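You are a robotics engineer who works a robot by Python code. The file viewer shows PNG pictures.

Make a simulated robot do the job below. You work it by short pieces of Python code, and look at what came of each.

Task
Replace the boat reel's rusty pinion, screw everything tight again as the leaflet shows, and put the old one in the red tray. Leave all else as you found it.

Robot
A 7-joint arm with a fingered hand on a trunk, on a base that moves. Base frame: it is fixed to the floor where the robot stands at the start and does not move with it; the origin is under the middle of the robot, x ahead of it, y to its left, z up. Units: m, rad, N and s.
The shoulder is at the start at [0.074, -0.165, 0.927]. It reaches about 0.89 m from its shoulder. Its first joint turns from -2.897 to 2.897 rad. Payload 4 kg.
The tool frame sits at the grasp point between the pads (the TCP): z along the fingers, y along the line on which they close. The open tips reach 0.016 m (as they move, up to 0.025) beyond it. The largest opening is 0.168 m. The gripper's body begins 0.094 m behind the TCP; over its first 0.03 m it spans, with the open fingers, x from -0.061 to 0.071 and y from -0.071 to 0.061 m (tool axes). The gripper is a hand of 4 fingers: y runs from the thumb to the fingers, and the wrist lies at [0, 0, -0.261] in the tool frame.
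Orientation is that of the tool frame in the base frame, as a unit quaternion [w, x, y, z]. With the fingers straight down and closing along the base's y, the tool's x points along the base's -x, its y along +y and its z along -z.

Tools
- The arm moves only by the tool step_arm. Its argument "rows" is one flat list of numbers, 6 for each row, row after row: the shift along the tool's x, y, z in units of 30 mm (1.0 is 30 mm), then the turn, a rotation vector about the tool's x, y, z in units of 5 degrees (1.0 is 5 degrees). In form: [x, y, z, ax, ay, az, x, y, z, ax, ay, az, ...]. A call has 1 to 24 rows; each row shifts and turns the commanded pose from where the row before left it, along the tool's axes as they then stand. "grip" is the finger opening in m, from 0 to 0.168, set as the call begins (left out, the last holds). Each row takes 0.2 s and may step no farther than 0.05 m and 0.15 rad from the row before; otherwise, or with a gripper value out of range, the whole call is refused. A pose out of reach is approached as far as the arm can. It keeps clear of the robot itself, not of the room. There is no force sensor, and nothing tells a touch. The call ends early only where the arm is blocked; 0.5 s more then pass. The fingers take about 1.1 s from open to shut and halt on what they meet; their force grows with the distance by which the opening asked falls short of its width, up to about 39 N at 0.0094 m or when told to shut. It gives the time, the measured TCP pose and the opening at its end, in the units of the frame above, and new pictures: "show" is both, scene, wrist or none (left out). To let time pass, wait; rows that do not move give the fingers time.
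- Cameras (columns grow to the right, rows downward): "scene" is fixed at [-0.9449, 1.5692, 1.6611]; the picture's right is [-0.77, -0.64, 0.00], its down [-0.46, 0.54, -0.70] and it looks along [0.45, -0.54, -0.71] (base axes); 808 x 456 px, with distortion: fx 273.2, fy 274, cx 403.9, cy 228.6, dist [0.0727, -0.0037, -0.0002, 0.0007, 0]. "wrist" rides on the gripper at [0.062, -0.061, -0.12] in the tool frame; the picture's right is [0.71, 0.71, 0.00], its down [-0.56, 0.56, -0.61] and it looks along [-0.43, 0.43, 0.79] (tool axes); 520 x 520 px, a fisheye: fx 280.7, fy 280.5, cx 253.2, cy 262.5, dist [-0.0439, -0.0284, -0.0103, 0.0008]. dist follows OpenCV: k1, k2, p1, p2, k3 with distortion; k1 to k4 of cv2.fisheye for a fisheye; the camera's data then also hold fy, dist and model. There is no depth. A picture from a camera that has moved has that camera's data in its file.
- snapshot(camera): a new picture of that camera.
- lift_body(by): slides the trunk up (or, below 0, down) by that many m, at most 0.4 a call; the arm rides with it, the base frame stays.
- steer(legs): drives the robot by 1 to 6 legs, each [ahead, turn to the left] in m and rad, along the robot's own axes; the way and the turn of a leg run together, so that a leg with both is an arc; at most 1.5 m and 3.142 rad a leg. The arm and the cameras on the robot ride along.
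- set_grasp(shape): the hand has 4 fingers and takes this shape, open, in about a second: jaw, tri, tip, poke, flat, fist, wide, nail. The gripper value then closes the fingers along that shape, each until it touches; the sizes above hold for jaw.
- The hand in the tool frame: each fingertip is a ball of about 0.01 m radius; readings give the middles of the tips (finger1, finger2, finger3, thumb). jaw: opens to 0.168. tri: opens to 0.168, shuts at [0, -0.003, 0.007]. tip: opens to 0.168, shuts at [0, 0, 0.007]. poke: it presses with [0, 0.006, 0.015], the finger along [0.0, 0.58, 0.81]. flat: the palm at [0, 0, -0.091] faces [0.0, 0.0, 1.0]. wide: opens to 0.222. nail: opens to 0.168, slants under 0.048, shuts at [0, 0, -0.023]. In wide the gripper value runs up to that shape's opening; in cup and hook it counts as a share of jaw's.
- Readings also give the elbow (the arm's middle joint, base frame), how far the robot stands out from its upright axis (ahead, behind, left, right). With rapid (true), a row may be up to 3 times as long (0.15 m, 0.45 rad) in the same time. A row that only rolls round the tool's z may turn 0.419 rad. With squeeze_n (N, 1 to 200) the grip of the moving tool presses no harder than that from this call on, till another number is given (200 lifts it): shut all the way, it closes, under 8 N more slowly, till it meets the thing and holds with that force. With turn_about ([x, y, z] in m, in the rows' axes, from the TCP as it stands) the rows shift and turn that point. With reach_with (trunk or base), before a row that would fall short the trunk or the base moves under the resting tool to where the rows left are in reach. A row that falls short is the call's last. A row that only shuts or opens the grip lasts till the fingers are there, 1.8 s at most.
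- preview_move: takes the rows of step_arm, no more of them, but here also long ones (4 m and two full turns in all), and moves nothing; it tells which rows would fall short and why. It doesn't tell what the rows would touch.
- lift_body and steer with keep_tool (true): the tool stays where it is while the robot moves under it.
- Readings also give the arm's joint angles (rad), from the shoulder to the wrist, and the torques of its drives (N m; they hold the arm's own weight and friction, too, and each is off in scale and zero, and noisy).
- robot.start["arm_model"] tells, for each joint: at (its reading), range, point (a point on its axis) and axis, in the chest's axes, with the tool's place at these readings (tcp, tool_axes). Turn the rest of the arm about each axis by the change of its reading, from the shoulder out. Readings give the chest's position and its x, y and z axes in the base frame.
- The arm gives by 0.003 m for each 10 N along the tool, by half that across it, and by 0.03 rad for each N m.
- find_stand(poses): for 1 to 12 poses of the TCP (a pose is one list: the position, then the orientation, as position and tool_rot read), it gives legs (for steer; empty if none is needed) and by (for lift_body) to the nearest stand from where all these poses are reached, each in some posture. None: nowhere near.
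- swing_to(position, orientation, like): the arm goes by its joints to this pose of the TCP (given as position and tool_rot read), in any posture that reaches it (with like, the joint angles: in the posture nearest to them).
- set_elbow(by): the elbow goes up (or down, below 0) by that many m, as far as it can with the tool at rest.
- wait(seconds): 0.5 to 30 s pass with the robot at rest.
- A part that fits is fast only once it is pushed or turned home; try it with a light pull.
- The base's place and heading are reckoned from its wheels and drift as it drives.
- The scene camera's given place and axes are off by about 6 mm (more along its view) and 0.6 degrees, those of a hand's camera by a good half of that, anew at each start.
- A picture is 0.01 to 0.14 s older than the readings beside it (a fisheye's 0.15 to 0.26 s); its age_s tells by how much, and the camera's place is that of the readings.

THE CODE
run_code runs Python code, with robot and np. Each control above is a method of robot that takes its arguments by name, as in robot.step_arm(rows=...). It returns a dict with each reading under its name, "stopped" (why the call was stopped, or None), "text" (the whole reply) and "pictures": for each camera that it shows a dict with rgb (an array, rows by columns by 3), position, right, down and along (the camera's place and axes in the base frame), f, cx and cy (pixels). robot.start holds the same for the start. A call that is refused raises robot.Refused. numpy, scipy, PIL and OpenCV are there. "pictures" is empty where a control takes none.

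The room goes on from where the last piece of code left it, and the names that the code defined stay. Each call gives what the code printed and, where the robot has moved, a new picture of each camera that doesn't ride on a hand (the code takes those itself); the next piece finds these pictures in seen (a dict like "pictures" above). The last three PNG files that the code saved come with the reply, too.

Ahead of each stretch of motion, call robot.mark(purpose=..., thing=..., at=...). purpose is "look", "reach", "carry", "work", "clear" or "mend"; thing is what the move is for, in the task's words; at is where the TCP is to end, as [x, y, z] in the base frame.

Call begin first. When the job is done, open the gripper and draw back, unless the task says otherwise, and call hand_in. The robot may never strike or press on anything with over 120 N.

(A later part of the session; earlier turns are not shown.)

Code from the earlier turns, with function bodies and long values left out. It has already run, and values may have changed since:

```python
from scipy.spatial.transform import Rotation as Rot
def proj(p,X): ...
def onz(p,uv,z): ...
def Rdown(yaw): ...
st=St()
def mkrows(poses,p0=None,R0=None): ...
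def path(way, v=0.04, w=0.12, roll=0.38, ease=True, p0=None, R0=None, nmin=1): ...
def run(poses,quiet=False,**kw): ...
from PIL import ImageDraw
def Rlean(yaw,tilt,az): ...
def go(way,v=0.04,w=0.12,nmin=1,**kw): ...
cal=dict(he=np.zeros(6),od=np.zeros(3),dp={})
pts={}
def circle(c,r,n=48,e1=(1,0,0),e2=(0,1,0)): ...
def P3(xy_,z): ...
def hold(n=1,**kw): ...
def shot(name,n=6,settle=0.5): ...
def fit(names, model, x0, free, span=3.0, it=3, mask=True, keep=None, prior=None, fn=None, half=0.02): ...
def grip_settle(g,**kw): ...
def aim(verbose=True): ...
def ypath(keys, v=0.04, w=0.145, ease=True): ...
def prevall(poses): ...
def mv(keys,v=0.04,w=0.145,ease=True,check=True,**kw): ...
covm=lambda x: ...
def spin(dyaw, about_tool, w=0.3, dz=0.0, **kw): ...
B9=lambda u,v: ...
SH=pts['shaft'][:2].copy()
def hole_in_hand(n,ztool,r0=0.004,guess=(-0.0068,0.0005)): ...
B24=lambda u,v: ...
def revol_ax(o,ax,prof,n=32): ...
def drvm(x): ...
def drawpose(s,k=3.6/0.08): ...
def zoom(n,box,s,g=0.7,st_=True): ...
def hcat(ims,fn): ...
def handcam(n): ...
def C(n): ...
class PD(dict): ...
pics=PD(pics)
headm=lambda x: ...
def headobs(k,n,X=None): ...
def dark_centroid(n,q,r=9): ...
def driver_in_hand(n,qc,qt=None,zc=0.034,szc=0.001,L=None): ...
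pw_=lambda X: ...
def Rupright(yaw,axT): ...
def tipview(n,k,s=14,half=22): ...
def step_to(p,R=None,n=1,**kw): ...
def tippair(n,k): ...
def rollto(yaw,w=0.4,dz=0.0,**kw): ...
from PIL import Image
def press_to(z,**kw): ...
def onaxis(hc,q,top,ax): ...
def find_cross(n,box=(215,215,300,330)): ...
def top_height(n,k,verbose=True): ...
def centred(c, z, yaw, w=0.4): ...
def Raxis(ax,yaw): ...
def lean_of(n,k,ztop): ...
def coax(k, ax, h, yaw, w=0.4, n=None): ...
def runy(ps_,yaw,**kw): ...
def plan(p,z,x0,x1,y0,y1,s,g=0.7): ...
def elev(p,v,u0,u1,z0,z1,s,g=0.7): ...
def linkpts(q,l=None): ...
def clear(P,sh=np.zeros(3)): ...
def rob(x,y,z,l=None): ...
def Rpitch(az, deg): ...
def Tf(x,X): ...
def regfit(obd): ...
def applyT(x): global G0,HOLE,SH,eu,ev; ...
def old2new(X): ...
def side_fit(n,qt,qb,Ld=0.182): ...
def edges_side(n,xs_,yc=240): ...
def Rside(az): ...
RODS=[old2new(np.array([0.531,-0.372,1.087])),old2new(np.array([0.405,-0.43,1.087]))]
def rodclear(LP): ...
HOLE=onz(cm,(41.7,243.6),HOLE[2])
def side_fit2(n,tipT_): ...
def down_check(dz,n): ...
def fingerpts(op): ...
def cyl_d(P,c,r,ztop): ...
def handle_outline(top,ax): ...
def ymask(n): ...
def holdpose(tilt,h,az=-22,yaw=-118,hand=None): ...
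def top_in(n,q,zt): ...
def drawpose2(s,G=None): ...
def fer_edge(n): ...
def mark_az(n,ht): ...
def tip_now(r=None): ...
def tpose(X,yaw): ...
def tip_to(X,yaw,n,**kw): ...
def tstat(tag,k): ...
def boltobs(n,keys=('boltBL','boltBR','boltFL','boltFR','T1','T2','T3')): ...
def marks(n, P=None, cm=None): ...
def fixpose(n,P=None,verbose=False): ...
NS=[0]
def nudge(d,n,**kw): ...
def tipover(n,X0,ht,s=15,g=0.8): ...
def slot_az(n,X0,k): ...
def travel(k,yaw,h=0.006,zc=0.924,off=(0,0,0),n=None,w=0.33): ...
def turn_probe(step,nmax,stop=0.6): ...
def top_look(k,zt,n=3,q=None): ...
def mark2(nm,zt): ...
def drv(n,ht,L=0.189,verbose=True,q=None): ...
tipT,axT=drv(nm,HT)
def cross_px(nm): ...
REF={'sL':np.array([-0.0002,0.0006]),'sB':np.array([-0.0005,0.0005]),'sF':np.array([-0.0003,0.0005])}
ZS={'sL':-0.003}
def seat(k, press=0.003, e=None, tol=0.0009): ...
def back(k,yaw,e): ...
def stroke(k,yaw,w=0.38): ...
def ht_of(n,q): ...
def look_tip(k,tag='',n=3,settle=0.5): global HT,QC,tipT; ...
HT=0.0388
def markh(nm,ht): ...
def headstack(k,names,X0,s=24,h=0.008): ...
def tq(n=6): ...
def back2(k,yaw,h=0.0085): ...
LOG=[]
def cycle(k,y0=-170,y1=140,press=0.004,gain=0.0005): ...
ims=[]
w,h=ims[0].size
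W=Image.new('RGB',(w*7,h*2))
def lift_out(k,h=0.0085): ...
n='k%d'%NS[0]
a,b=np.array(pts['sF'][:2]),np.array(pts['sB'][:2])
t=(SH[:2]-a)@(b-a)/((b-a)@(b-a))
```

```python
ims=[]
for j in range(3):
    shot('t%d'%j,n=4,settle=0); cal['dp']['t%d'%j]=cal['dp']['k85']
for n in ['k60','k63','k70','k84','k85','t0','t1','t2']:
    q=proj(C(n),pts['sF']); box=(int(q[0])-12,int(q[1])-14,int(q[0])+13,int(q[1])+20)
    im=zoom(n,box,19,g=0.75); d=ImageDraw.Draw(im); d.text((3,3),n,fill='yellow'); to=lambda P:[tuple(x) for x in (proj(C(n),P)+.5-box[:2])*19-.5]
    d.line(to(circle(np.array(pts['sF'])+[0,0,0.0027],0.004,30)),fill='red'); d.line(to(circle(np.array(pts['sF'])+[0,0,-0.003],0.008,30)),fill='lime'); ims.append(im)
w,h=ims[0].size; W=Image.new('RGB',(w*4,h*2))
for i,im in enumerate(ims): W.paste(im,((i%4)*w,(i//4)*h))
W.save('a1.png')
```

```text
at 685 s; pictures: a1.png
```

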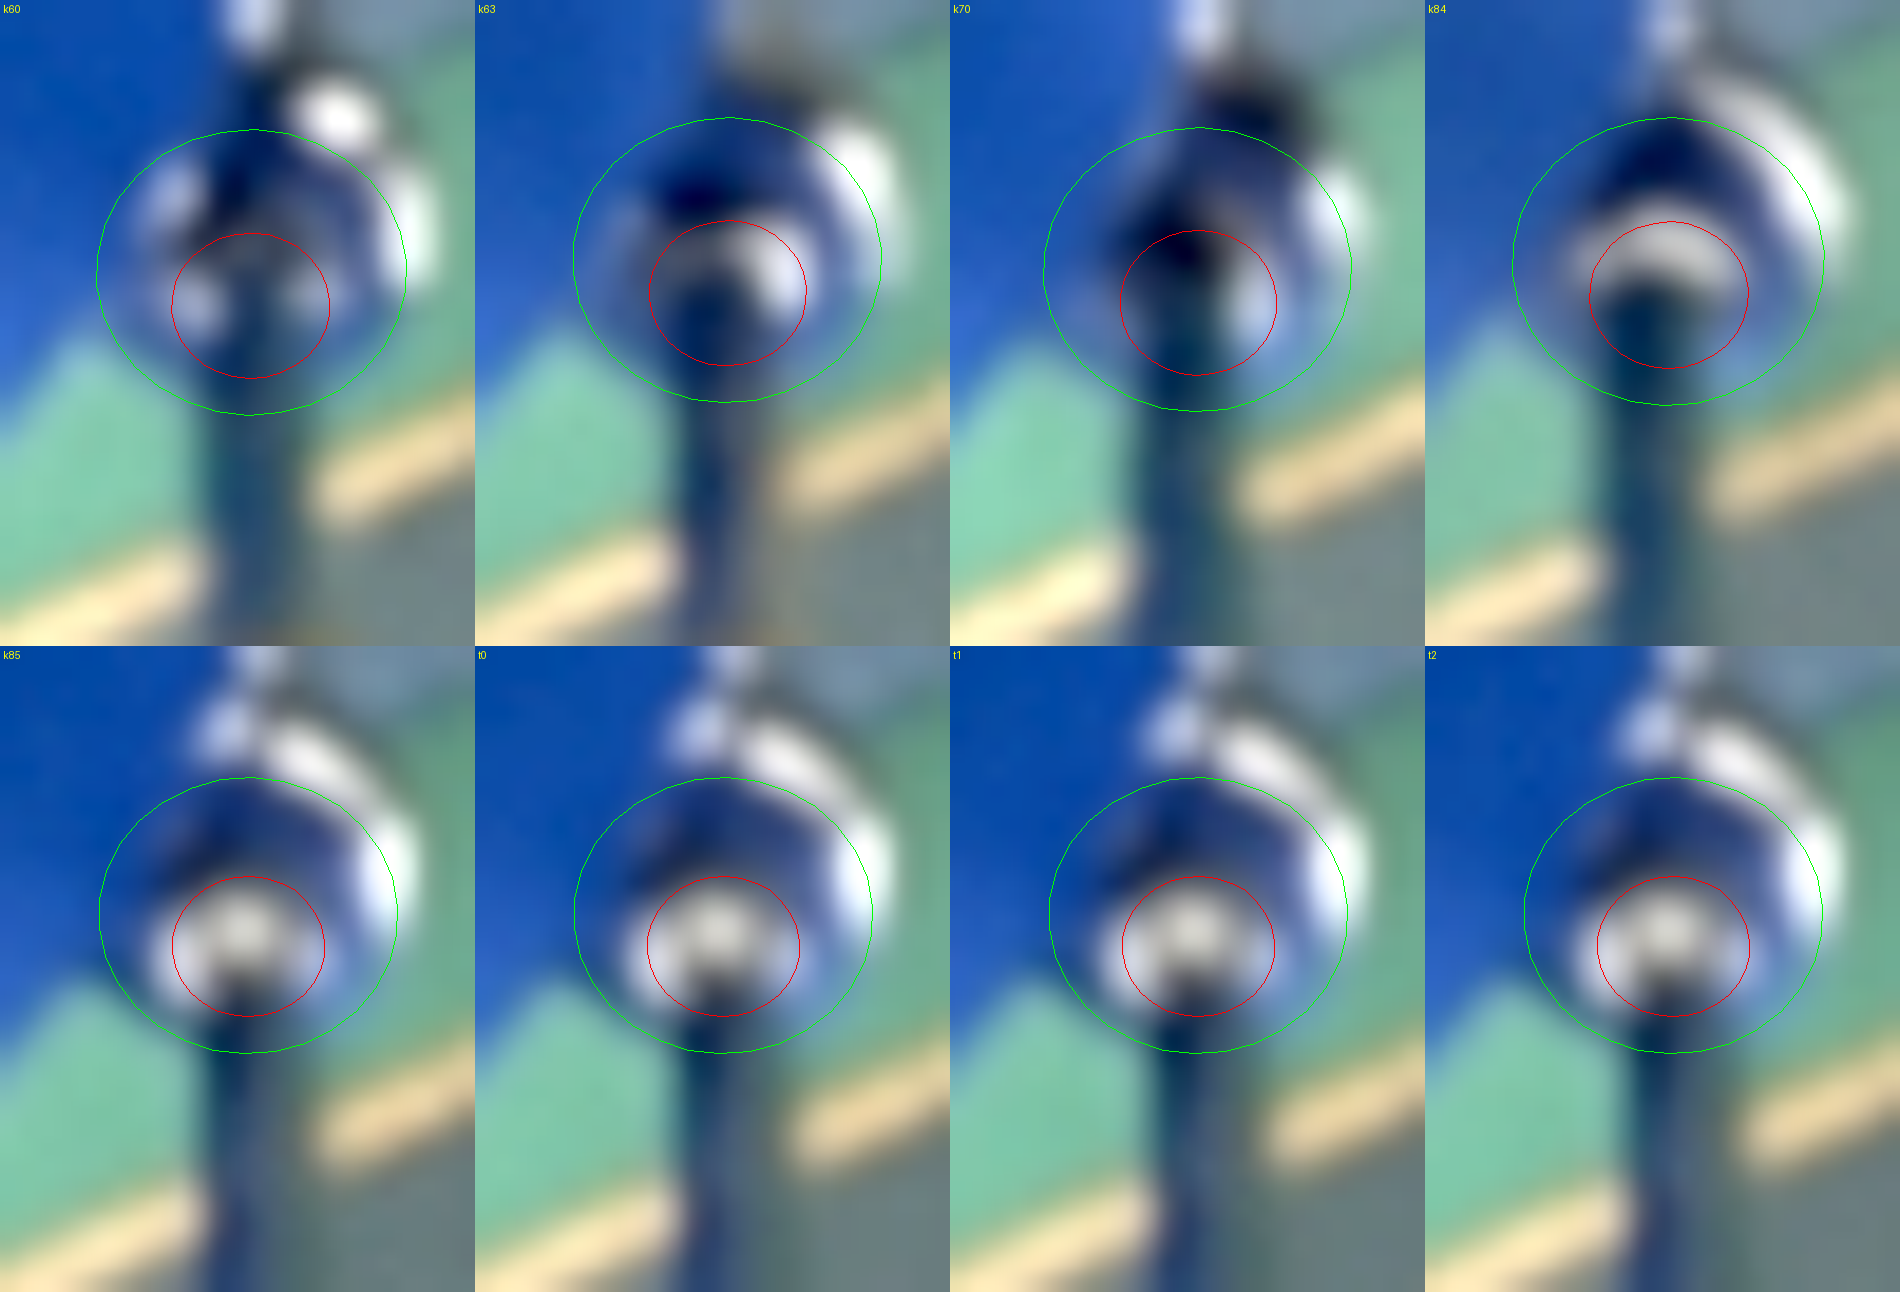

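```python
r=travel('sB',-185,h=0.007,zc=0.958,off=(-0.0005,0.0018,0)); print(r['joint angles'])
ZS['sB']=-0.0026; REF['sB']=np.array([0.0,0.0006])
e=look_tip('sB','hover')
robot.mark(purpose='work',thing='back cover screw',at=[0.5527,-0.0572,1.025])
e=seat('sB',press=0.004,e=e)
hcat([tipover('k%d'%i,pts['sB'],HT) for i in range(NS[0]-2,NS[0]+1)],'a1.png')
```

```text
[0.159, -1.241, -0.169, 2.114, 0.007, 1.197, 2.559]
k86 hover t689.9 y-185 tip[-0.4 -2.5  6.6] cmd[-0.4  0.8  7. ] m5 ih[-0.8  1. ] ht47.6 x[255.7 313.4] mk10 r[20 21 20 21] tq7 -0.03
k87 hover2 t691.3 y-185 tip[0.4 1.2 7. ] cmd[-0.   3.4  6.9] m5 ih[-0.8  0.6] ht47.5 x[256.  313.5] mk10 r[20 21 20 21] tq7 0.0
k88 seat t693.2 y-185 tip[ 0.   0.1 -3.3] cmd[-0.3  2.2 -6.6] m5 ih[-0.6  1.6] ht47.7 x[255.  313.4] mk10 r[20 21 20 21] tq7 0.02
at 693 s; pictures: scene, a1.png
```

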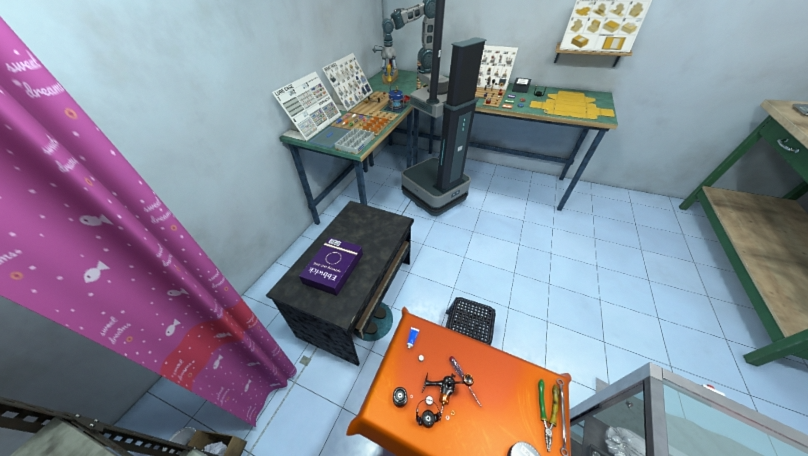

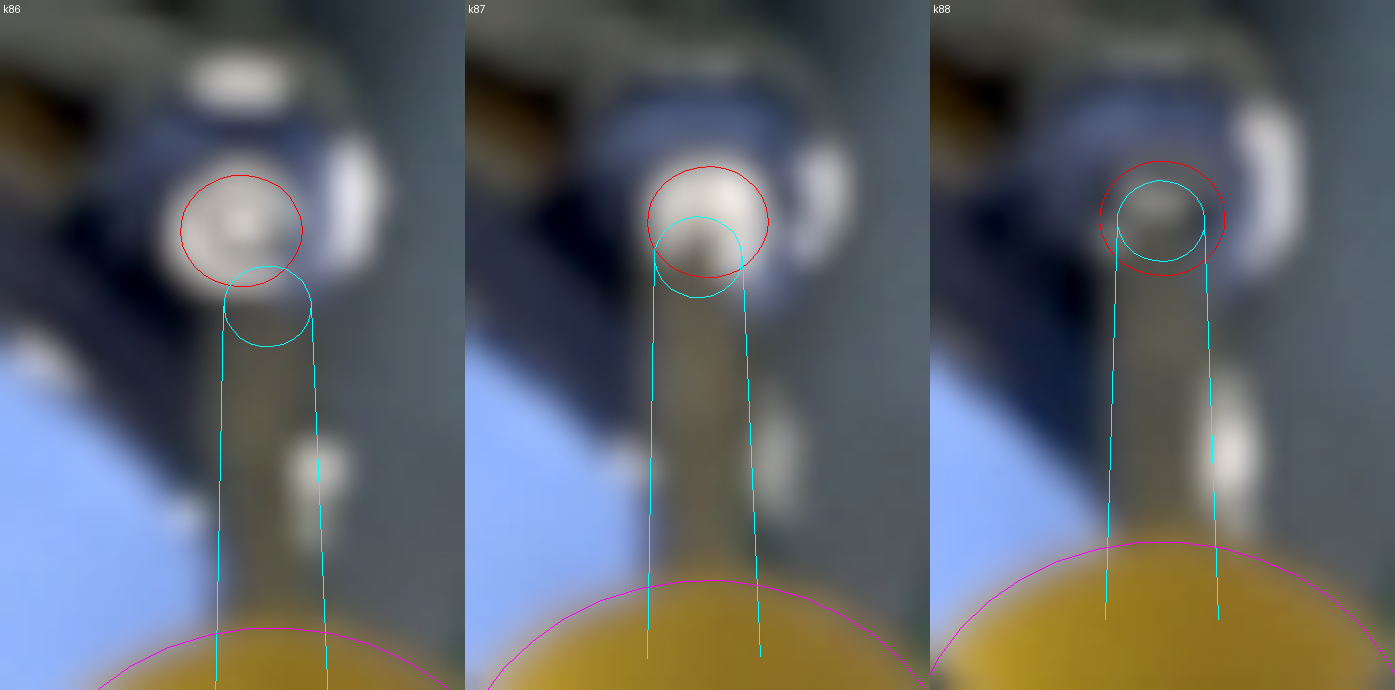

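```python
def back2(k,yaw,h=0.0085):
    lift_out(k,h); spin(yaw-st.yaw,[tipT[0],tipT[1],0],w=0.38)
ZS['sB']=-0.003
r=stroke('sB',120); print(r['joint angles']); e=look_tip('sB','end'); ZS['sB']=-0.0025
for i in range(3):
    if cycle('sB',-185,120,press=0.003) is None: break
print(LOG[11:],ZS)
```

```text
[0.304, -1.405, -0.063, 2.042, 0.002, 1.161, -2.74]
k89 end t697.2 y120 tip[ 0.1  0.6 -2.8] cmd[-0.3  1.8 -6.5] m5 ih[-0.2  1.5] ht47.9 x[255.4 314.1] mk45 r[20 21 20 21] tq7 0.01
k90 hover t702.9 y-185 tip[-0.9  0.3  6.6] cmd[-0.4  1.4  6. ] m5 ih[-0.7  0.3] ht47.9 x[256.5 314.3] mk10 r[20 21 20 21] tq7 -0.07
k91 seat t704.7 y-185 tip[ 0.6  0.2 -2.9] cmd[ 0.4  1.7 -5.9] m5 ih[-0.6  0.8] ht48.0 x[255.9 314.5] mk10 r[20 21 20 21] tq7 -0.02
k92 end t708.8 y120 tip[-0.   0.6 -2.3] cmd[ 0.1  1.7 -5.9] m5 ih[-0.9  1.1] ht48.0 x[255.9 314.2] mk45 r[20 21 20 21] tq7 -0.02
k93 hover t714.4 y-185 tip[0.4 0.4 6.6] cmd[0.3 2.  6.3] m5 ih[-0.6  0.5] ht47.9 x[256.2 314.5] mk10 r[20 21 20 21] tq7 -0.01
k94 seat t716.2 y-185 tip[ 0.4  0.3 -2. ] cmd[ 0.4  1.4 -5.3] m5 ih[0.4 1.8] ht48.2 x[254.3 314.9] mk10 r[20 21 20 21] tq7 0.02
k95 end t720.3 y120 tip[ 0.2  0.6 -2.1] cmd[ 0.3  1.5 -5.2] m5 ih[-0.3  1.5] ht48.2 x[255.  314.8] mk45 r[20 21 20 21] tq7 0.01
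k96 hover t725.9 y-185 tip[ 0.  -0.5  6.6] cmd[-0.   2.1  6.7] m5 ih[-0.8  0.5] ht48.1 x[256.3 314.8] mk10 r[20 21 20 21] tq7 -0.04
k97 seat t727.8 y-185 tip[ 0.3  0.1 -2.1] cmd[-0.5  2.6 -4.5] m5 ih[-1.3  1.7] ht48.3 x[255.6 314.4] mk10 r[20 21 20 21] tq7 -0.03
k98 end t731.8 y120 tip[ 0.2  0.5 -1.8] cmd[-0.4  2.5 -4.4] m5 ih[-0.6  1.3] ht48.4 x[255.7 315.1] mk44 r[20 21 20 21] tq7 0.01
[('sB', -2.9, -2.3), ('sB', -2.0, -2.1), ('sB', -2.1, -1.8)] {'sL': np.float64(-0.00022482953887062728), 'sF': -0.001, 'sB': np.float64(-0.0014956960821142199)}
at 732 s; pictures: scene
```

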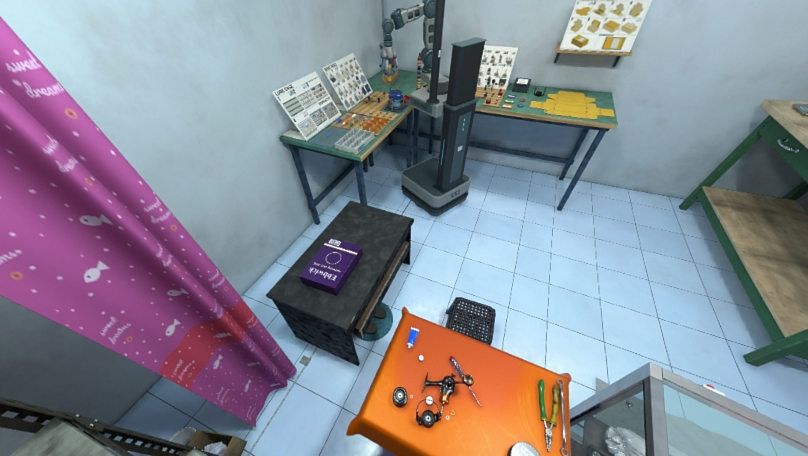

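```python
ZS['sB']=-0.0018
cycle('sB',-185,120,press=0.003); print(LOG[11:],ZS)
print(pts); print(HOLE, RODS)
```

```text
k99 hover t737.6 y-185 tip[-1.9  1.2  6.2] cmd[-1.2  2.3  6.8] m5 ih[-2.   1.7] ht48.4 x[256.4 314.3] mk10 r[20 21 20 21] tq7 -0.05
k100 hover2 t739.0 y-185 tip[-0.   1.1  6.9] cmd[0.2 1.8 6.8] m5 ih[-2.   1.6] ht48.4 x[256.5 314.3] mk10 r[20 21 20 21] tq7 0.01
k101 seat t740.9 y-185 tip[ 0.3  0.3 -2.1] cmd[ 0.1  1.  -4.8] m5 ih[-2.1  2.2] ht48.7 x[256.  314.6] mk10 r[20 21 20 21] tq7 0.0
k102 end t745.0 y120 tip[-0.4  0.4 -2. ] cmd[-0.6  0.9 -4.6] m5 ih[-2.4  3.1] ht48.7 x[255.7 314.2] mk45 r[20 21 20 21] tq7 0.01
[('sB', -2.9, -2.3), ('sB', -2.0, -2.1), ('sB', -2.1, -1.8), ('sB', -2.1, -2.0)] {'sL': np.float64(-0.00022482953887062728), 'sF': -0.001, 'sB': np.float64(-0.0015440688328591822)}
{'P1': array([0.6419, 0.0283, 0.8106]), 'T1': array([ 0.6981, -0.1387,  0.8197]), 'T2': array([ 0.6862, -0.1014,  0.8195]), 'T3': array([ 0.6745, -0.0642,  0.8192]), 'boltBL': array([0.5313, 0.0275, 0.8085]), 'boltBR': array([ 0.5682, -0.0888,  0.8083]), 'boltFL': array([ 0.4148, -0.0094,  0.808 ]), 'boltFR': array([ 0.452 , -0.1259,  0.8081]), 'pg1': array([ 0.6478, -0.1447,  0.8184]), 'pg2': array([0.7126, 0.0475, 0.8185]), 'pgA': array([0.405 , 0.0686, 0.81  ]), 'pgB': array([0.4577, 0.0847, 0.8183]), 'pgR': array([ 0.8077, -0.1687,  0.8094]), 'sB': array([ 0.5527, -0.0572,  0.8862]), 'sF': array([ 0.4464, -0.091 ,  0.8862]), 'sL': array([0.4731, 0.0094, 0.8866]), 'shaft': array([ 0.4995, -0.0743,  0.9458])}
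[ 0.9162 -0.425   0.8704] [array([ 0.5325, -0.366 ,  1.087 ]), array([ 0.4074, -0.4258,  1.087 ])]
at 745 s; pictures: scene
```

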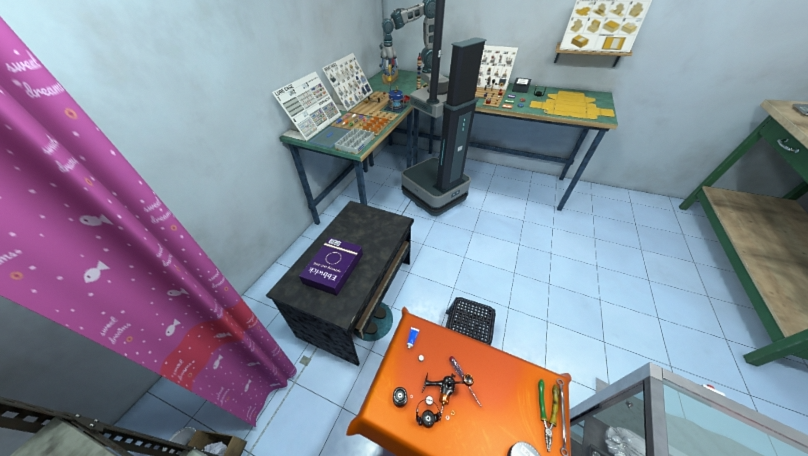

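```python
tp_,ax_=drv('k100',HT); print(tp_,ax_,tipT,HT)
def inspose(s,tilt,az=-22,yaw=-118,H=None,tp=None,ax=None):
    # driver's axis through the hole's mouth, tip s deep, top leaning toward the robot by tilt
    H=HOLE if H is None else H; tp=tp_ if tp is None else tp; ax=ax_ if ax is None else ax
    R=Rlean(yaw,tilt,az); up=-R[:,2]; a=ax*np.sign(-ax[2])   # toward the handle's top, tool axes
    Q=Rot.align_vectors([[0,0,-1]],[a])[0].as_matrix(); R=R@Q
    return (H-up*s-R@tp,R)
for tl in [(0,0,0),(2,1,0.5),(3,2,1),(5,3,1.5)]:
    ps=[(st.p+[0,0,0.04],st.R),(np.array([0.65,-0.17,1.06]),Rdown(0)),(np.array([0.8,-0.33,1.05]),Rdown(-118)),inspose(-0.008,tl[0]),inspose(0.02,tl[1]),inspose(0.062,tl[2])]
    print(tl,np.round(ps[3][0],4),robot.preview_move(rows=mkrows(ps))['text'][:260])
```

```text
k100 cross [256.5 314.3] top [  0.1  -0.1 -48.6] tip [ -2.1   1.7 140.4] grip [-0.6  0.4] res 1.48
[-0.0021  0.0017  0.1404] [ 0.0114 -0.0097 -0.9999] [-0.0022  0.0027  0.1404] 0.04858271850227705
(0, 0, 0) [ 0.9162 -0.4244  1.0188] would fall short: row 4, 5, 6 (row 4: the arm can't take that pose from this posture; short by 0.037 m and 0.0 rad; no clear posture reaches the last pose from here; it does with the base 0.1 m ahead and 0.0 to the left; it does with the tool turned by [0.07, 
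(2, 1, 0.5) [ 0.9114 -0.4225  1.0187] would fall short: row 4, 5, 6 (row 4: the arm can't take that pose from this posture; short by 0.022 m and 0.0 rad; no clear posture reaches the last pose from here; it does with the base 0.1 m ahead and 0.0 to the left; it does with the tool turned by [0.07, 
(3, 2, 1) [ 0.909  -0.4215  1.0186] would fall short: row 4, 5, 6 (row 4: the arm can't take that pose from this posture; short by 0.012 m and 0.0 rad; no clear posture reaches the last pose from here; it does with the base 0.1 m ahead and 0.0 to the left; it does with the tool turned by [0.07, 
(5, 3, 1.5) [ 0.9042 -0.4196  1.0182] every row is in reach
fingertips at the last pose, as now bent (base frame): [[0.922, -0.409, 0.948], [0.93, -0.436, 0.948], [0.903, -0.444, 0.947], [0.894, -0.416, 0.947]]
at 745 s; pictures: scene
```

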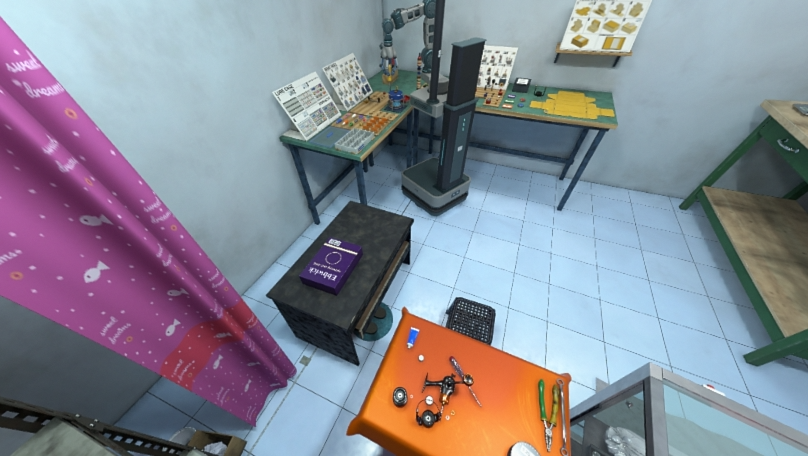

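```python
ZS['sB']=-0.002
hp=inspose(-0.008,6)
robot.mark(purpose='carry',thing='screwdriver to its holder',at=[float(x) for x in inspose(0.062,1.5)[0]])
lift_out('sB',0.012)
p1=ypath([(st.p+[0.006,0,0.018],112),((0.66,-0.16,1.062),20),((0.82,-0.345,1.055),-118)],v=0.04,w=0.3,ease=False)
p2=path([inspose(-0.024,8),hp],v=0.03,w=0.08,p0=p1[-1][0],R0=p1[-1][1],ease=False)
p2=p2[:-1]+path([hp],v=0.01,p0=p2[-2][0],R0=p2[-2][1],ease=False)
ps=p1+p2; print(len(p1),len(p2)); prevall(ps)
r=run(ps,rapid=True); st.yaw=-118; print(r['joint angles'])
shot('u1'); Image.fromarray(pics['u1']['rgb'].astype(np.uint8)[60:360,110:410]).resize((1200,1200),Image.LANCZOS).save('a1.png')
```

```text
14 7
t 751.3 pos [0.8985, -0.4199, 1.0208] err mm [-3.3 -1.3  2.8] rot err deg [-0.3  -0.21 -0.4 ] grip 0.0332 stopped None
[0.218, -0.141, 0.892, 0.658, 0.042, 1.487, 0.194]
at 752 s; pictures: scene, a1.png
```

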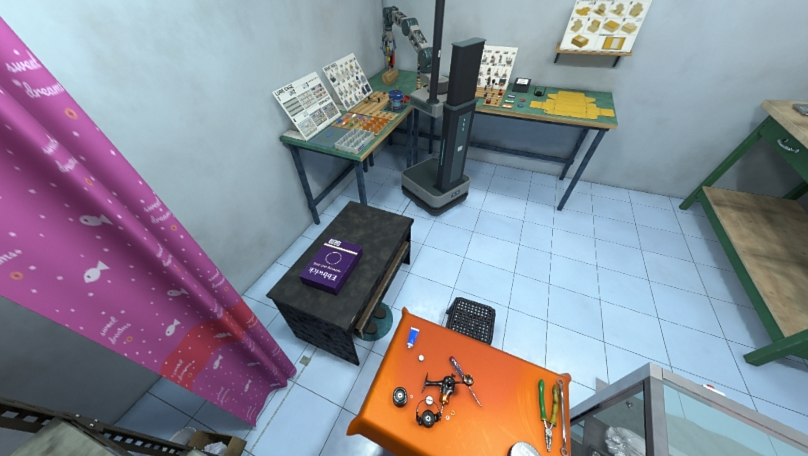

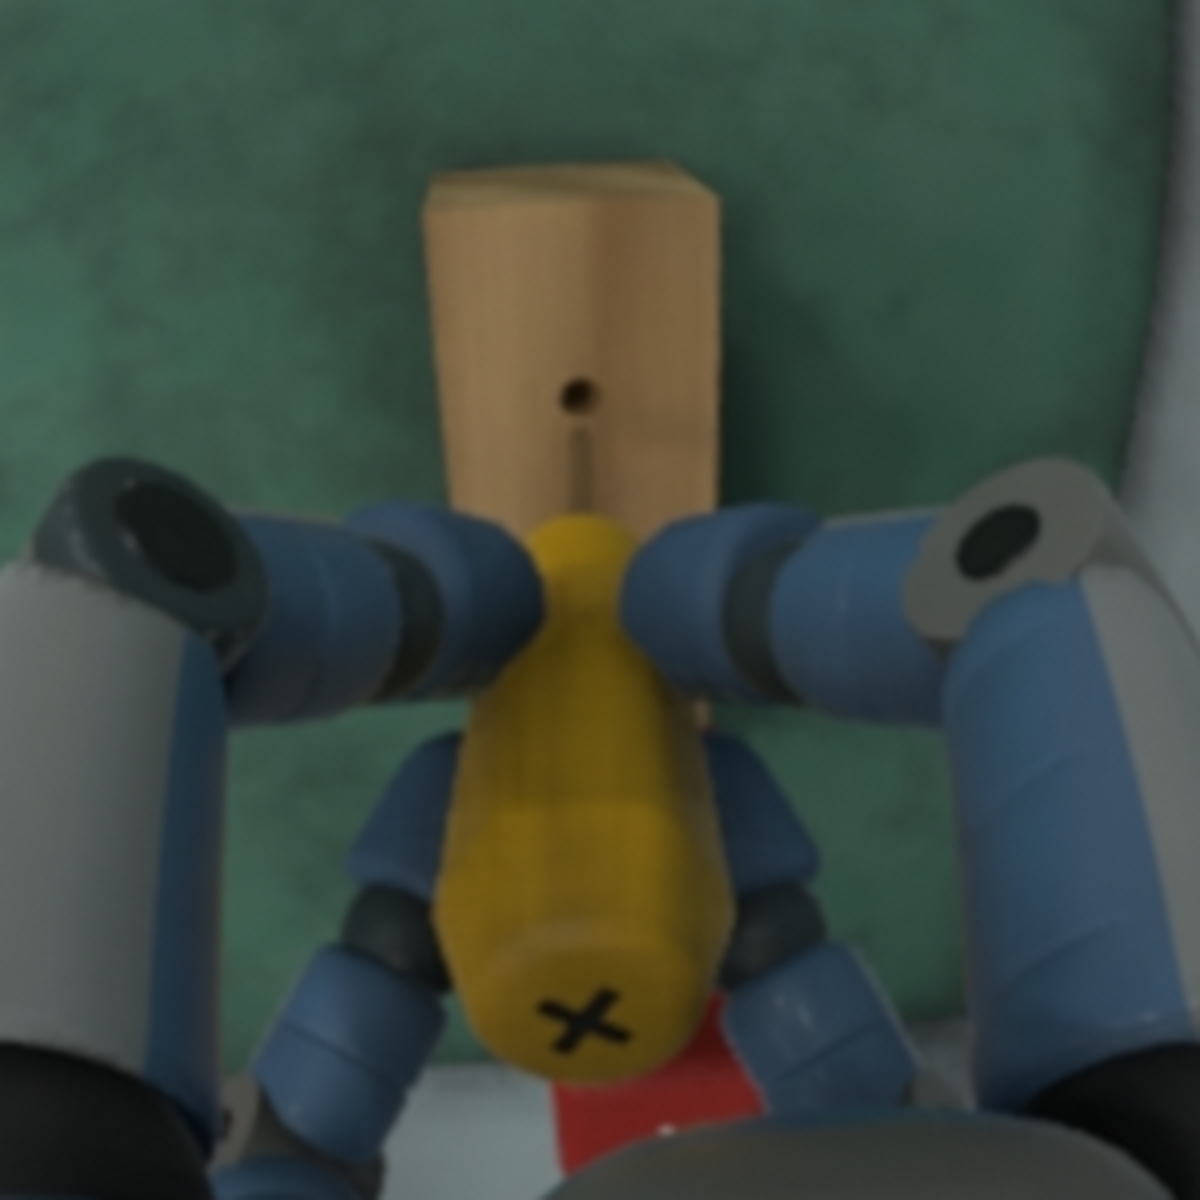

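```python
def holeobs(n):
    cm=C(n); q=proj(cm,HOLE); q1=dark_centroid(n,dark_centroid(n,q,r=7),r=6); X=onz(cm,q1,HOLE[2]); tp,a=drv(n,HT,verbose=False); T=cm['tcp']+cm['Rt']@tp; A=cm['Rt']@a
    L=T+A*(HOLE[2]-T[2])/A[2]
    print(n,'hole px',np.round(q,1),np.round(q1,1),'hole',np.round(X,4),'tip',np.round(T,4),'lands',np.round(L,4),'miss mm',np.round((L-X)*1000,1),'tilt',np.degrees(np.arccos(abs(A[2]))).round(1)); return X,L,T
X,L,T=holeobs('u1')
tipover('u1',X,HT).save('a1.png')
```

```text
u1 hole px [256.2 160.9] [254.  158.5] hole [ 0.9134 -0.423   0.8704] tip [ 0.9137 -0.4277  0.8808] lands [ 0.9148 -0.4282  0.8704] miss mm [ 1.4 -5.2  0. ] tilt 6.6
at 752 s; pictures: a1.png
```

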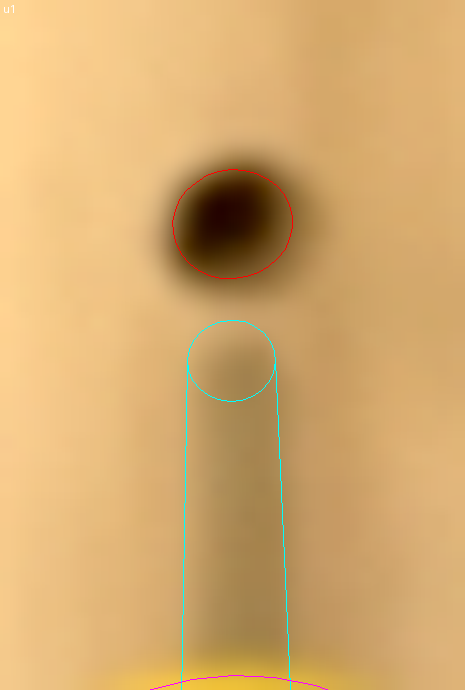

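```python
aim(); print(st.p-hp[0])
Hc=HOLE+np.array([-0.0008,0.0044,0])
r=go([inspose(-0.0005,5.3,H=Hc)],v=0.004)
shot('u2'); X,L,T=holeobs('u2'); tipover('u2',X,HT).save('a1.png')
```

```text
aim-tracked mm [-1.9 -1.9  2.1]
[-0.0019 -0.0019  0.0021]
t 753.3 pos [0.9019, -0.4159, 1.0115] err mm [-1.4 -0.8  0.8] rot err deg [-0.4  -0.23 -0.39] grip 0.0332 stopped None
u2 hole px [254.3 167.3] [251.7 165.4] hole [ 0.9132 -0.4237  0.8704] tip [ 0.9154 -0.4234  0.872 ] lands [ 0.9156 -0.4235  0.8704] miss mm [2.4 0.2 0. ] tilt 5.9
at 754 s; pictures: scene, a1.png
```

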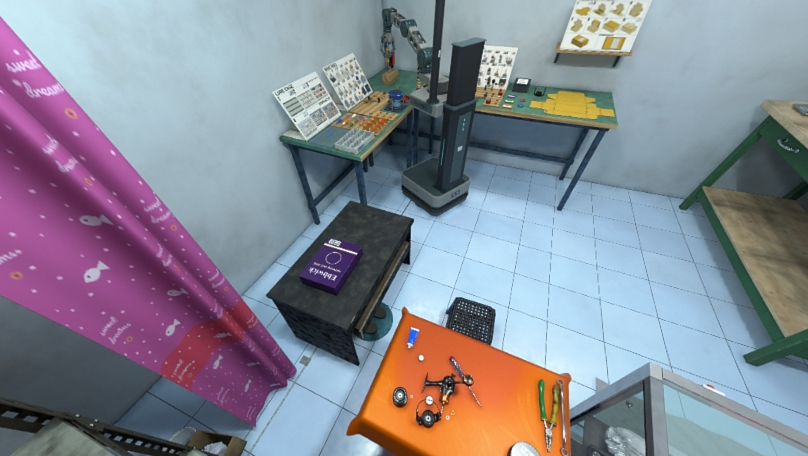

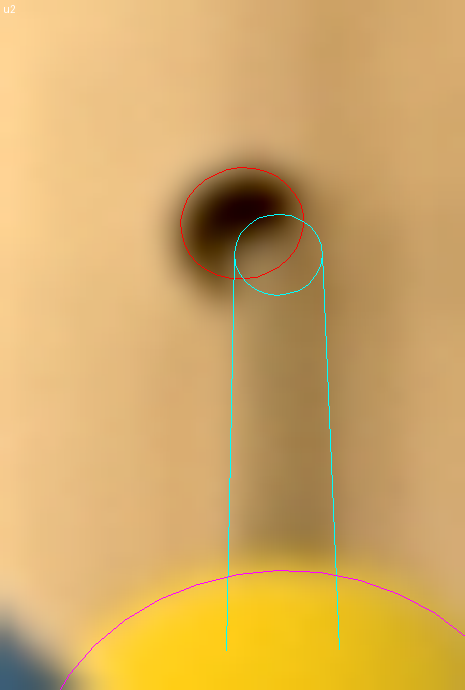

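```python
Hc=Hc+np.array([-0.0019,0.0,0])
r=go([inspose(0.0005,5.2,H=Hc),inspose(0.009,4.4,H=Hc)],v=0.004); print(r['joint torques'])
dz=r['position'][2]-st.p[2]
if dz<0.003:
    r=go([inspose(0.03,2.9,H=Hc),inspose(0.058,1.5,H=Hc)],v=0.012); print(r['joint torques'])
shot('u3'); X,L,T=holeobs('u3'); Image.fromarray(pics['u3']['rgb'].astype(np.uint8)[60:360,110:410]).resize((900,900),Image.LANCZOS).save('a1.png')
```

```text
t 755.2 pos [0.9047, -0.4168, 1.0019] err mm [ 0.6 -0.6  0.5] rot err deg [-0.14 -0.3  -0.38] grip 0.0332 stopped None
[0.67, -0.37, -27.94, -6.12, -0.11, -0.17, 0.0]
t 756.9 pos [0.9094, -0.4215, 0.9536] err mm [-2.1 -2.3  0.8] rot err deg [-0.31 -0.29 -0.68] grip 0.0332 stopped None
[-1.01, -0.06, -26.29, -5.43, -0.08, 0.24, 0.0]
u3 hole px [258.5 189.7] [259.2 185.1] hole [ 0.9157 -0.421   0.8704] tip [ 0.9163 -0.4238  0.8131] lands [ 0.9137 -0.4234  0.8704] miss mm [-2.  -2.4  0. ] tilt 2.6
at 757 s; pictures: scene, a1.png
```

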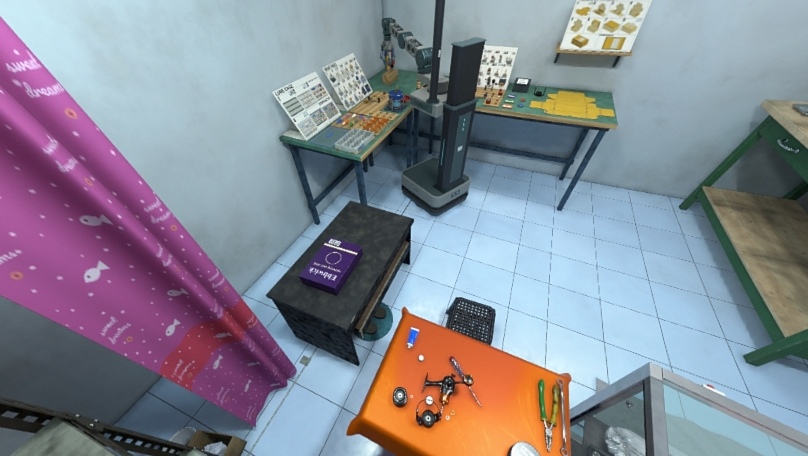

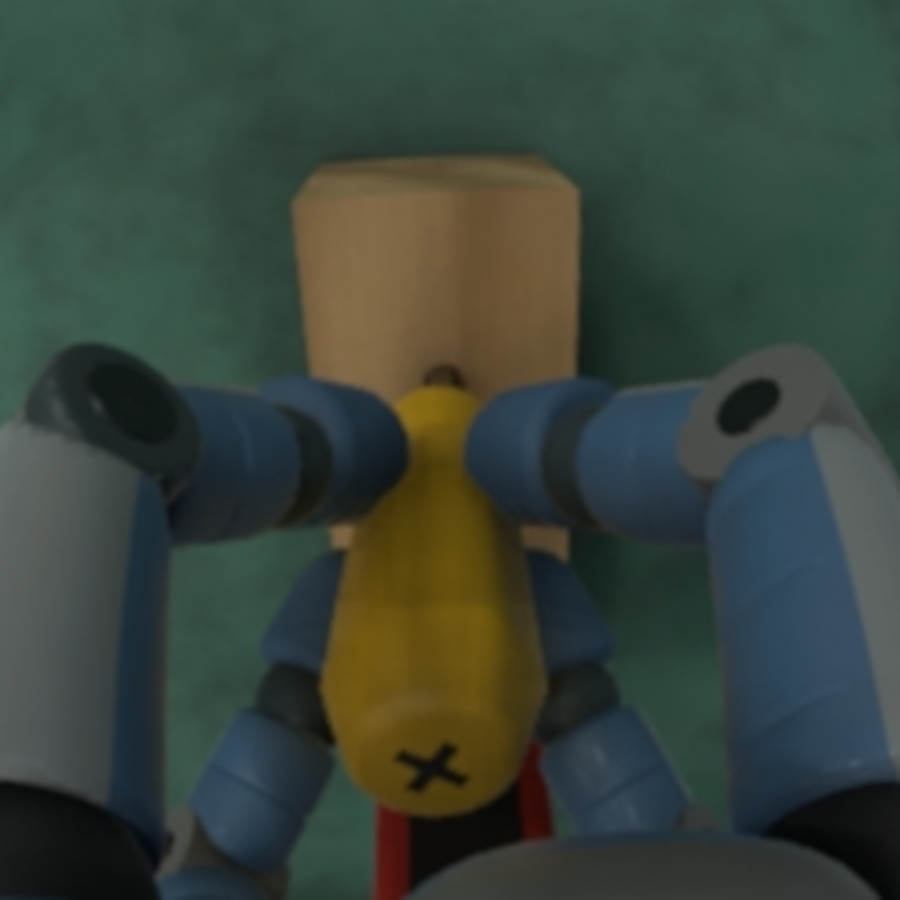

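```python
r=go([inspose(0.0625,1.4,H=Hc)],v=0.004); INS=(Hc.copy(),st.p.copy(),st.R.copy())
robot.mark(purpose='clear',thing='screwdriver',at=[0.9,-0.416,1.03])
r=hold(2,grip=0.066); print(r['grip_width'])
p0_=st.p.copy()
r=go([(p0_+[-0.001,0.0005,0.035],Rlean(-118,5,-20)),(np.array([0.900,-0.416,1.028]),Rlean(-118,12,-17))],v=0.025)
shot('u4',n=3)
Image.fromarray(pics['u4']['rgb'].astype(np.uint8)[60:360,110:410]).resize((900,900),Image.LANCZOS).save('a1.png')
RC=old2new(np.array([0.4944,-0.0545,0.9106])); print(RC, [np.round(np.degrees(np.arctan2(*(np.array(pts[k])-RC)[1::-1])),1) for k in('sB','sL','sF')])
```

```text
t 758.4 pos [0.9096, -0.4213, 0.9493] err mm [-2.1 -2.   1. ] rot err deg [-0.34 -0.38 -0.68] grip 0.0332 stopped None
t 760.1 pos [0.91, -0.4202, 0.9489] err mm [-1.7 -0.9  0.6] rot err deg [-0.46 -0.18 -0.68] grip 0.0659 stopped None
0.0659
t 761.7 pos [0.8981, -0.4174, 1.0275] err mm [-1.9 -1.4 -0.5] rot err deg [-0.61 -0.14 -0.31] grip 0.0665 stopped None
[ 0.4913 -0.0491  0.9106] [np.float64(-7.6), np.float64(107.4), np.float64(-137.0)]
at 762 s; pictures: scene, a1.png
```

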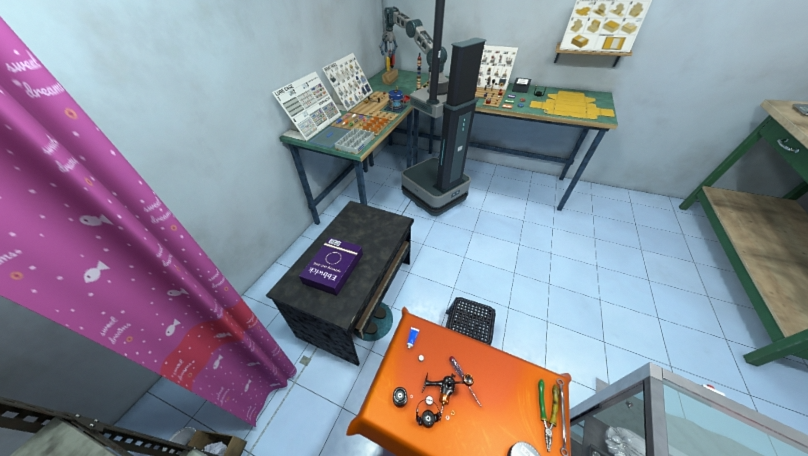

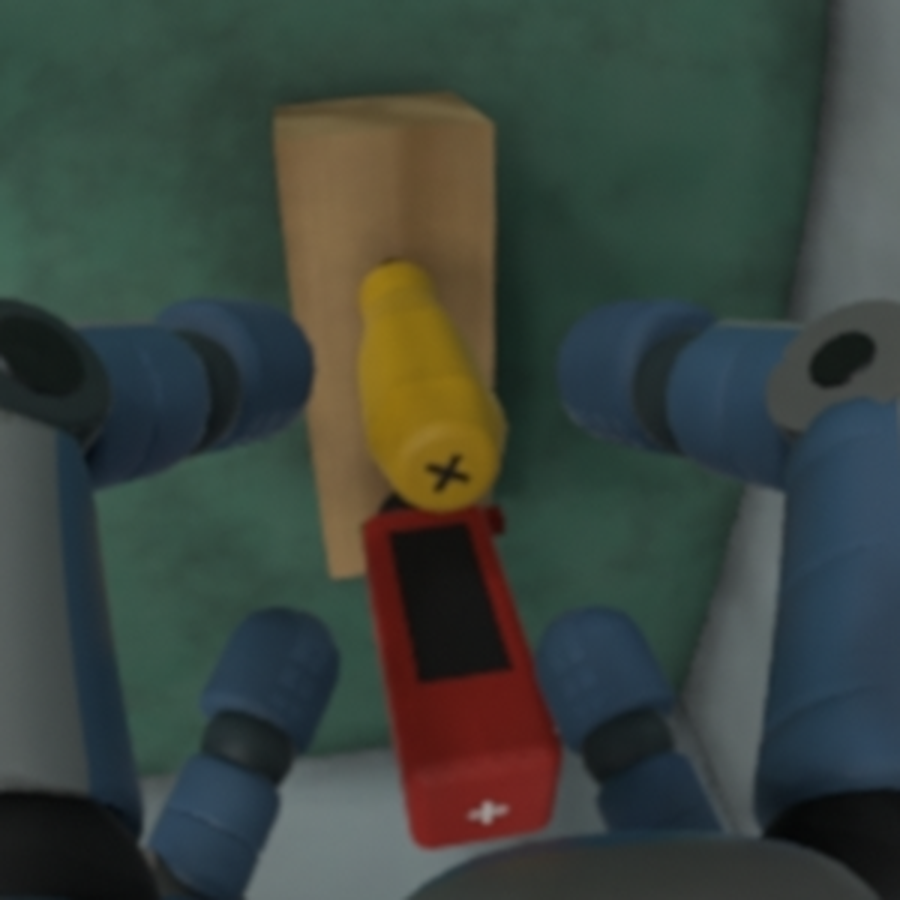

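```python
robot.mark(purpose='reach',thing='reel cover',at=[0.4913,-0.0491,0.905])
YC=-117.3
r=go([(np.array([0.83,-0.36,1.04]),Rlean(-118,5,-17)),(np.array([0.56,-0.095,1.0]),Rdown(YC)),(np.array([0.4913,-0.048,0.955]),Rdown(YC))],v=0.045,grip=0.126); st.yaw=YC
print(r['joint angles'],r['fingertips'])
shot('v1'); print(fixpose('v1',verbose=True))
Image.fromarray(pics['v1']['rgb'].astype(np.uint8)).resize((1300,1300),Image.LANCZOS).save('a1.png')
```

```text
t 766.2 pos [0.4911, -0.0468, 0.9541] err mm [-0.2  1.2 -0.9] rot err deg [-0.45 -0.14 -0.28] grip 0.1253 stopped None
[0.443, -1.742, 0.049, 2.187, 0.007, 0.911, 1.592] [[0.072, 0.0001, 0.0063], [0.0, 0.0725, 0.0066], [-0.072, -0.0002, 0.0072], [-0.0007, -0.0715, 0.0063]]
v1 ['boltBL', 'boltFL'] [-0.18 -1.2   0.12 -0.   -0.   -0.03] cost 0.5
2
at 767 s; pictures: scene, a1.png
```

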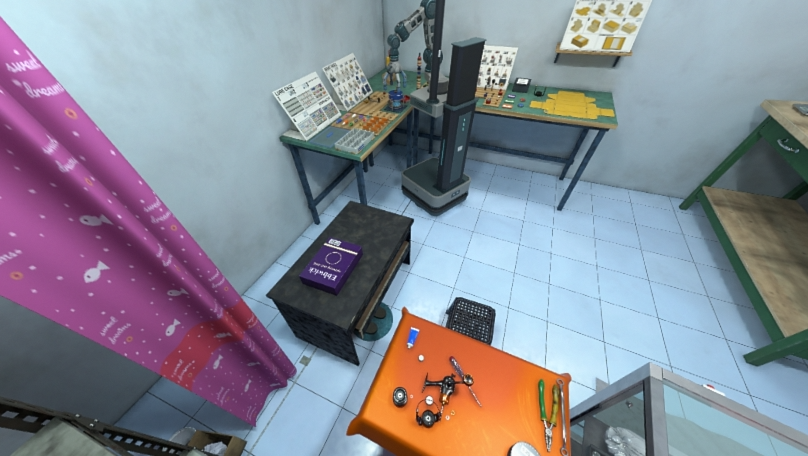

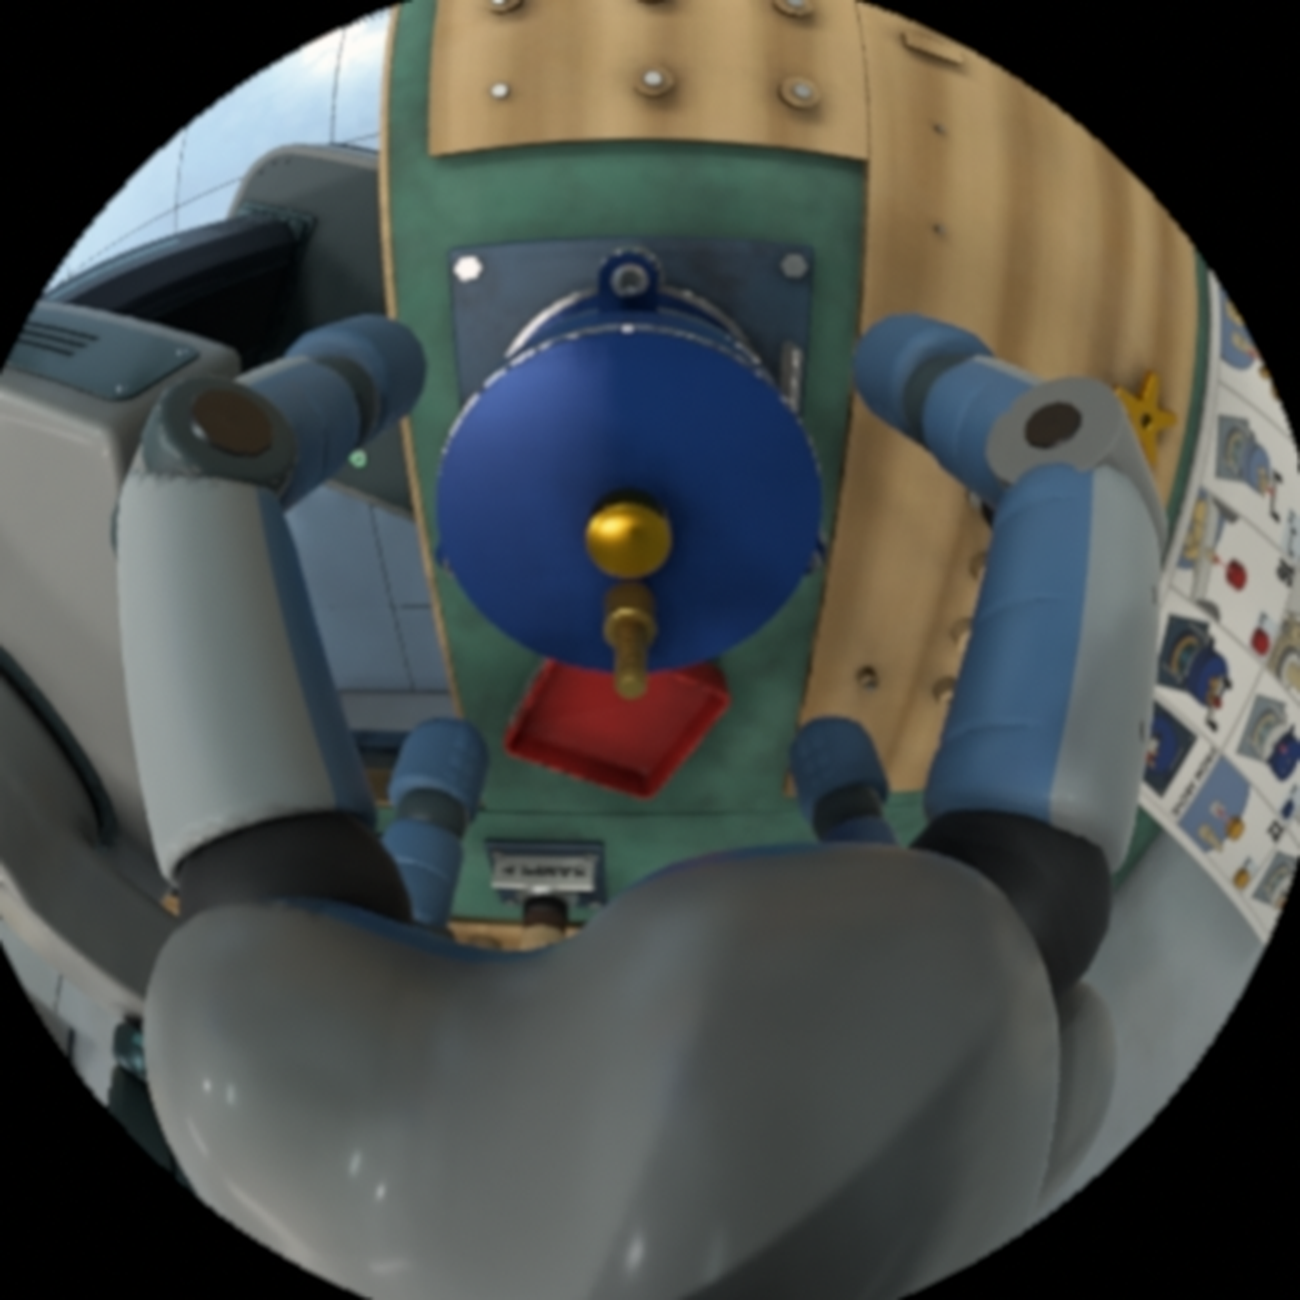

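```python
x=fit(['v1'],covm,[RC[0],RC[1],0.8832,0.9106,0.052],[0,1],keep=lambda n,j,c,q,x:q[:,1]>150,fn='a2.png',half=0.07); cm=C('v1'); print(x, cm['tcp'])
d=x[:2]-cm['tcp'][:2]; aim()
tgt=P3(st.p[:2]+d*0.8,0.9065)
r=mv([(tgt+[0,0,0.02],YC),(tgt,YC,0.015)],v=0.025)
shot('v2',n=3); fixpose('v2',verbose=True)
r=grip_settle(0.09,squeeze_n=10); print(r['grip_width'],r['fingertips'],r['position'],r['joint torques'])
shot('v3',n=3,settle=0); fixpose('v3',verbose=True)
hcat([Image.fromarray(pics[n]['rgb'].astype(np.uint8)[40:400,60:460]).resize((980,882),Image.LANCZOS) for n in('v2','v3')],'a1.png')
```

```text
[ 0.4907 -0.0493  0.8832  0.9106  0.052 ] [ 0.4929 -0.047   0.9531]
  aim-tracked mm [ 2.1  2.  -2.1]
t 767.9 pos [0.4914, -0.0463, 0.9052] err mm [-0.2  1.5 -1.3] rot err deg [-0.41  0.02 -0.28] grip 0.1253 stopped None
v2 ['boltBL', 'boltFL'] [ 0.21 -1.71  0.78  0.01  0.    0.01] cost 1.4
0.092 [[0.0555, -0.0005, 0.0063], [0.0005, 0.0573, 0.0074], [-0.0568, -0.0007, 0.0077], [-0.0006, -0.0548, 0.0059]] [0.4912, -0.0458, 0.9053] [0.99, 0.49, -13.29, -4.58, 0.18, 0.09, -0.08]
v3 ['boltBL', 'boltFL'] [ 0.21 -1.91  0.63  0.01  0.    0.  ] cost 1.2
at 771 s; pictures: scene, a2.png, a1.png
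```

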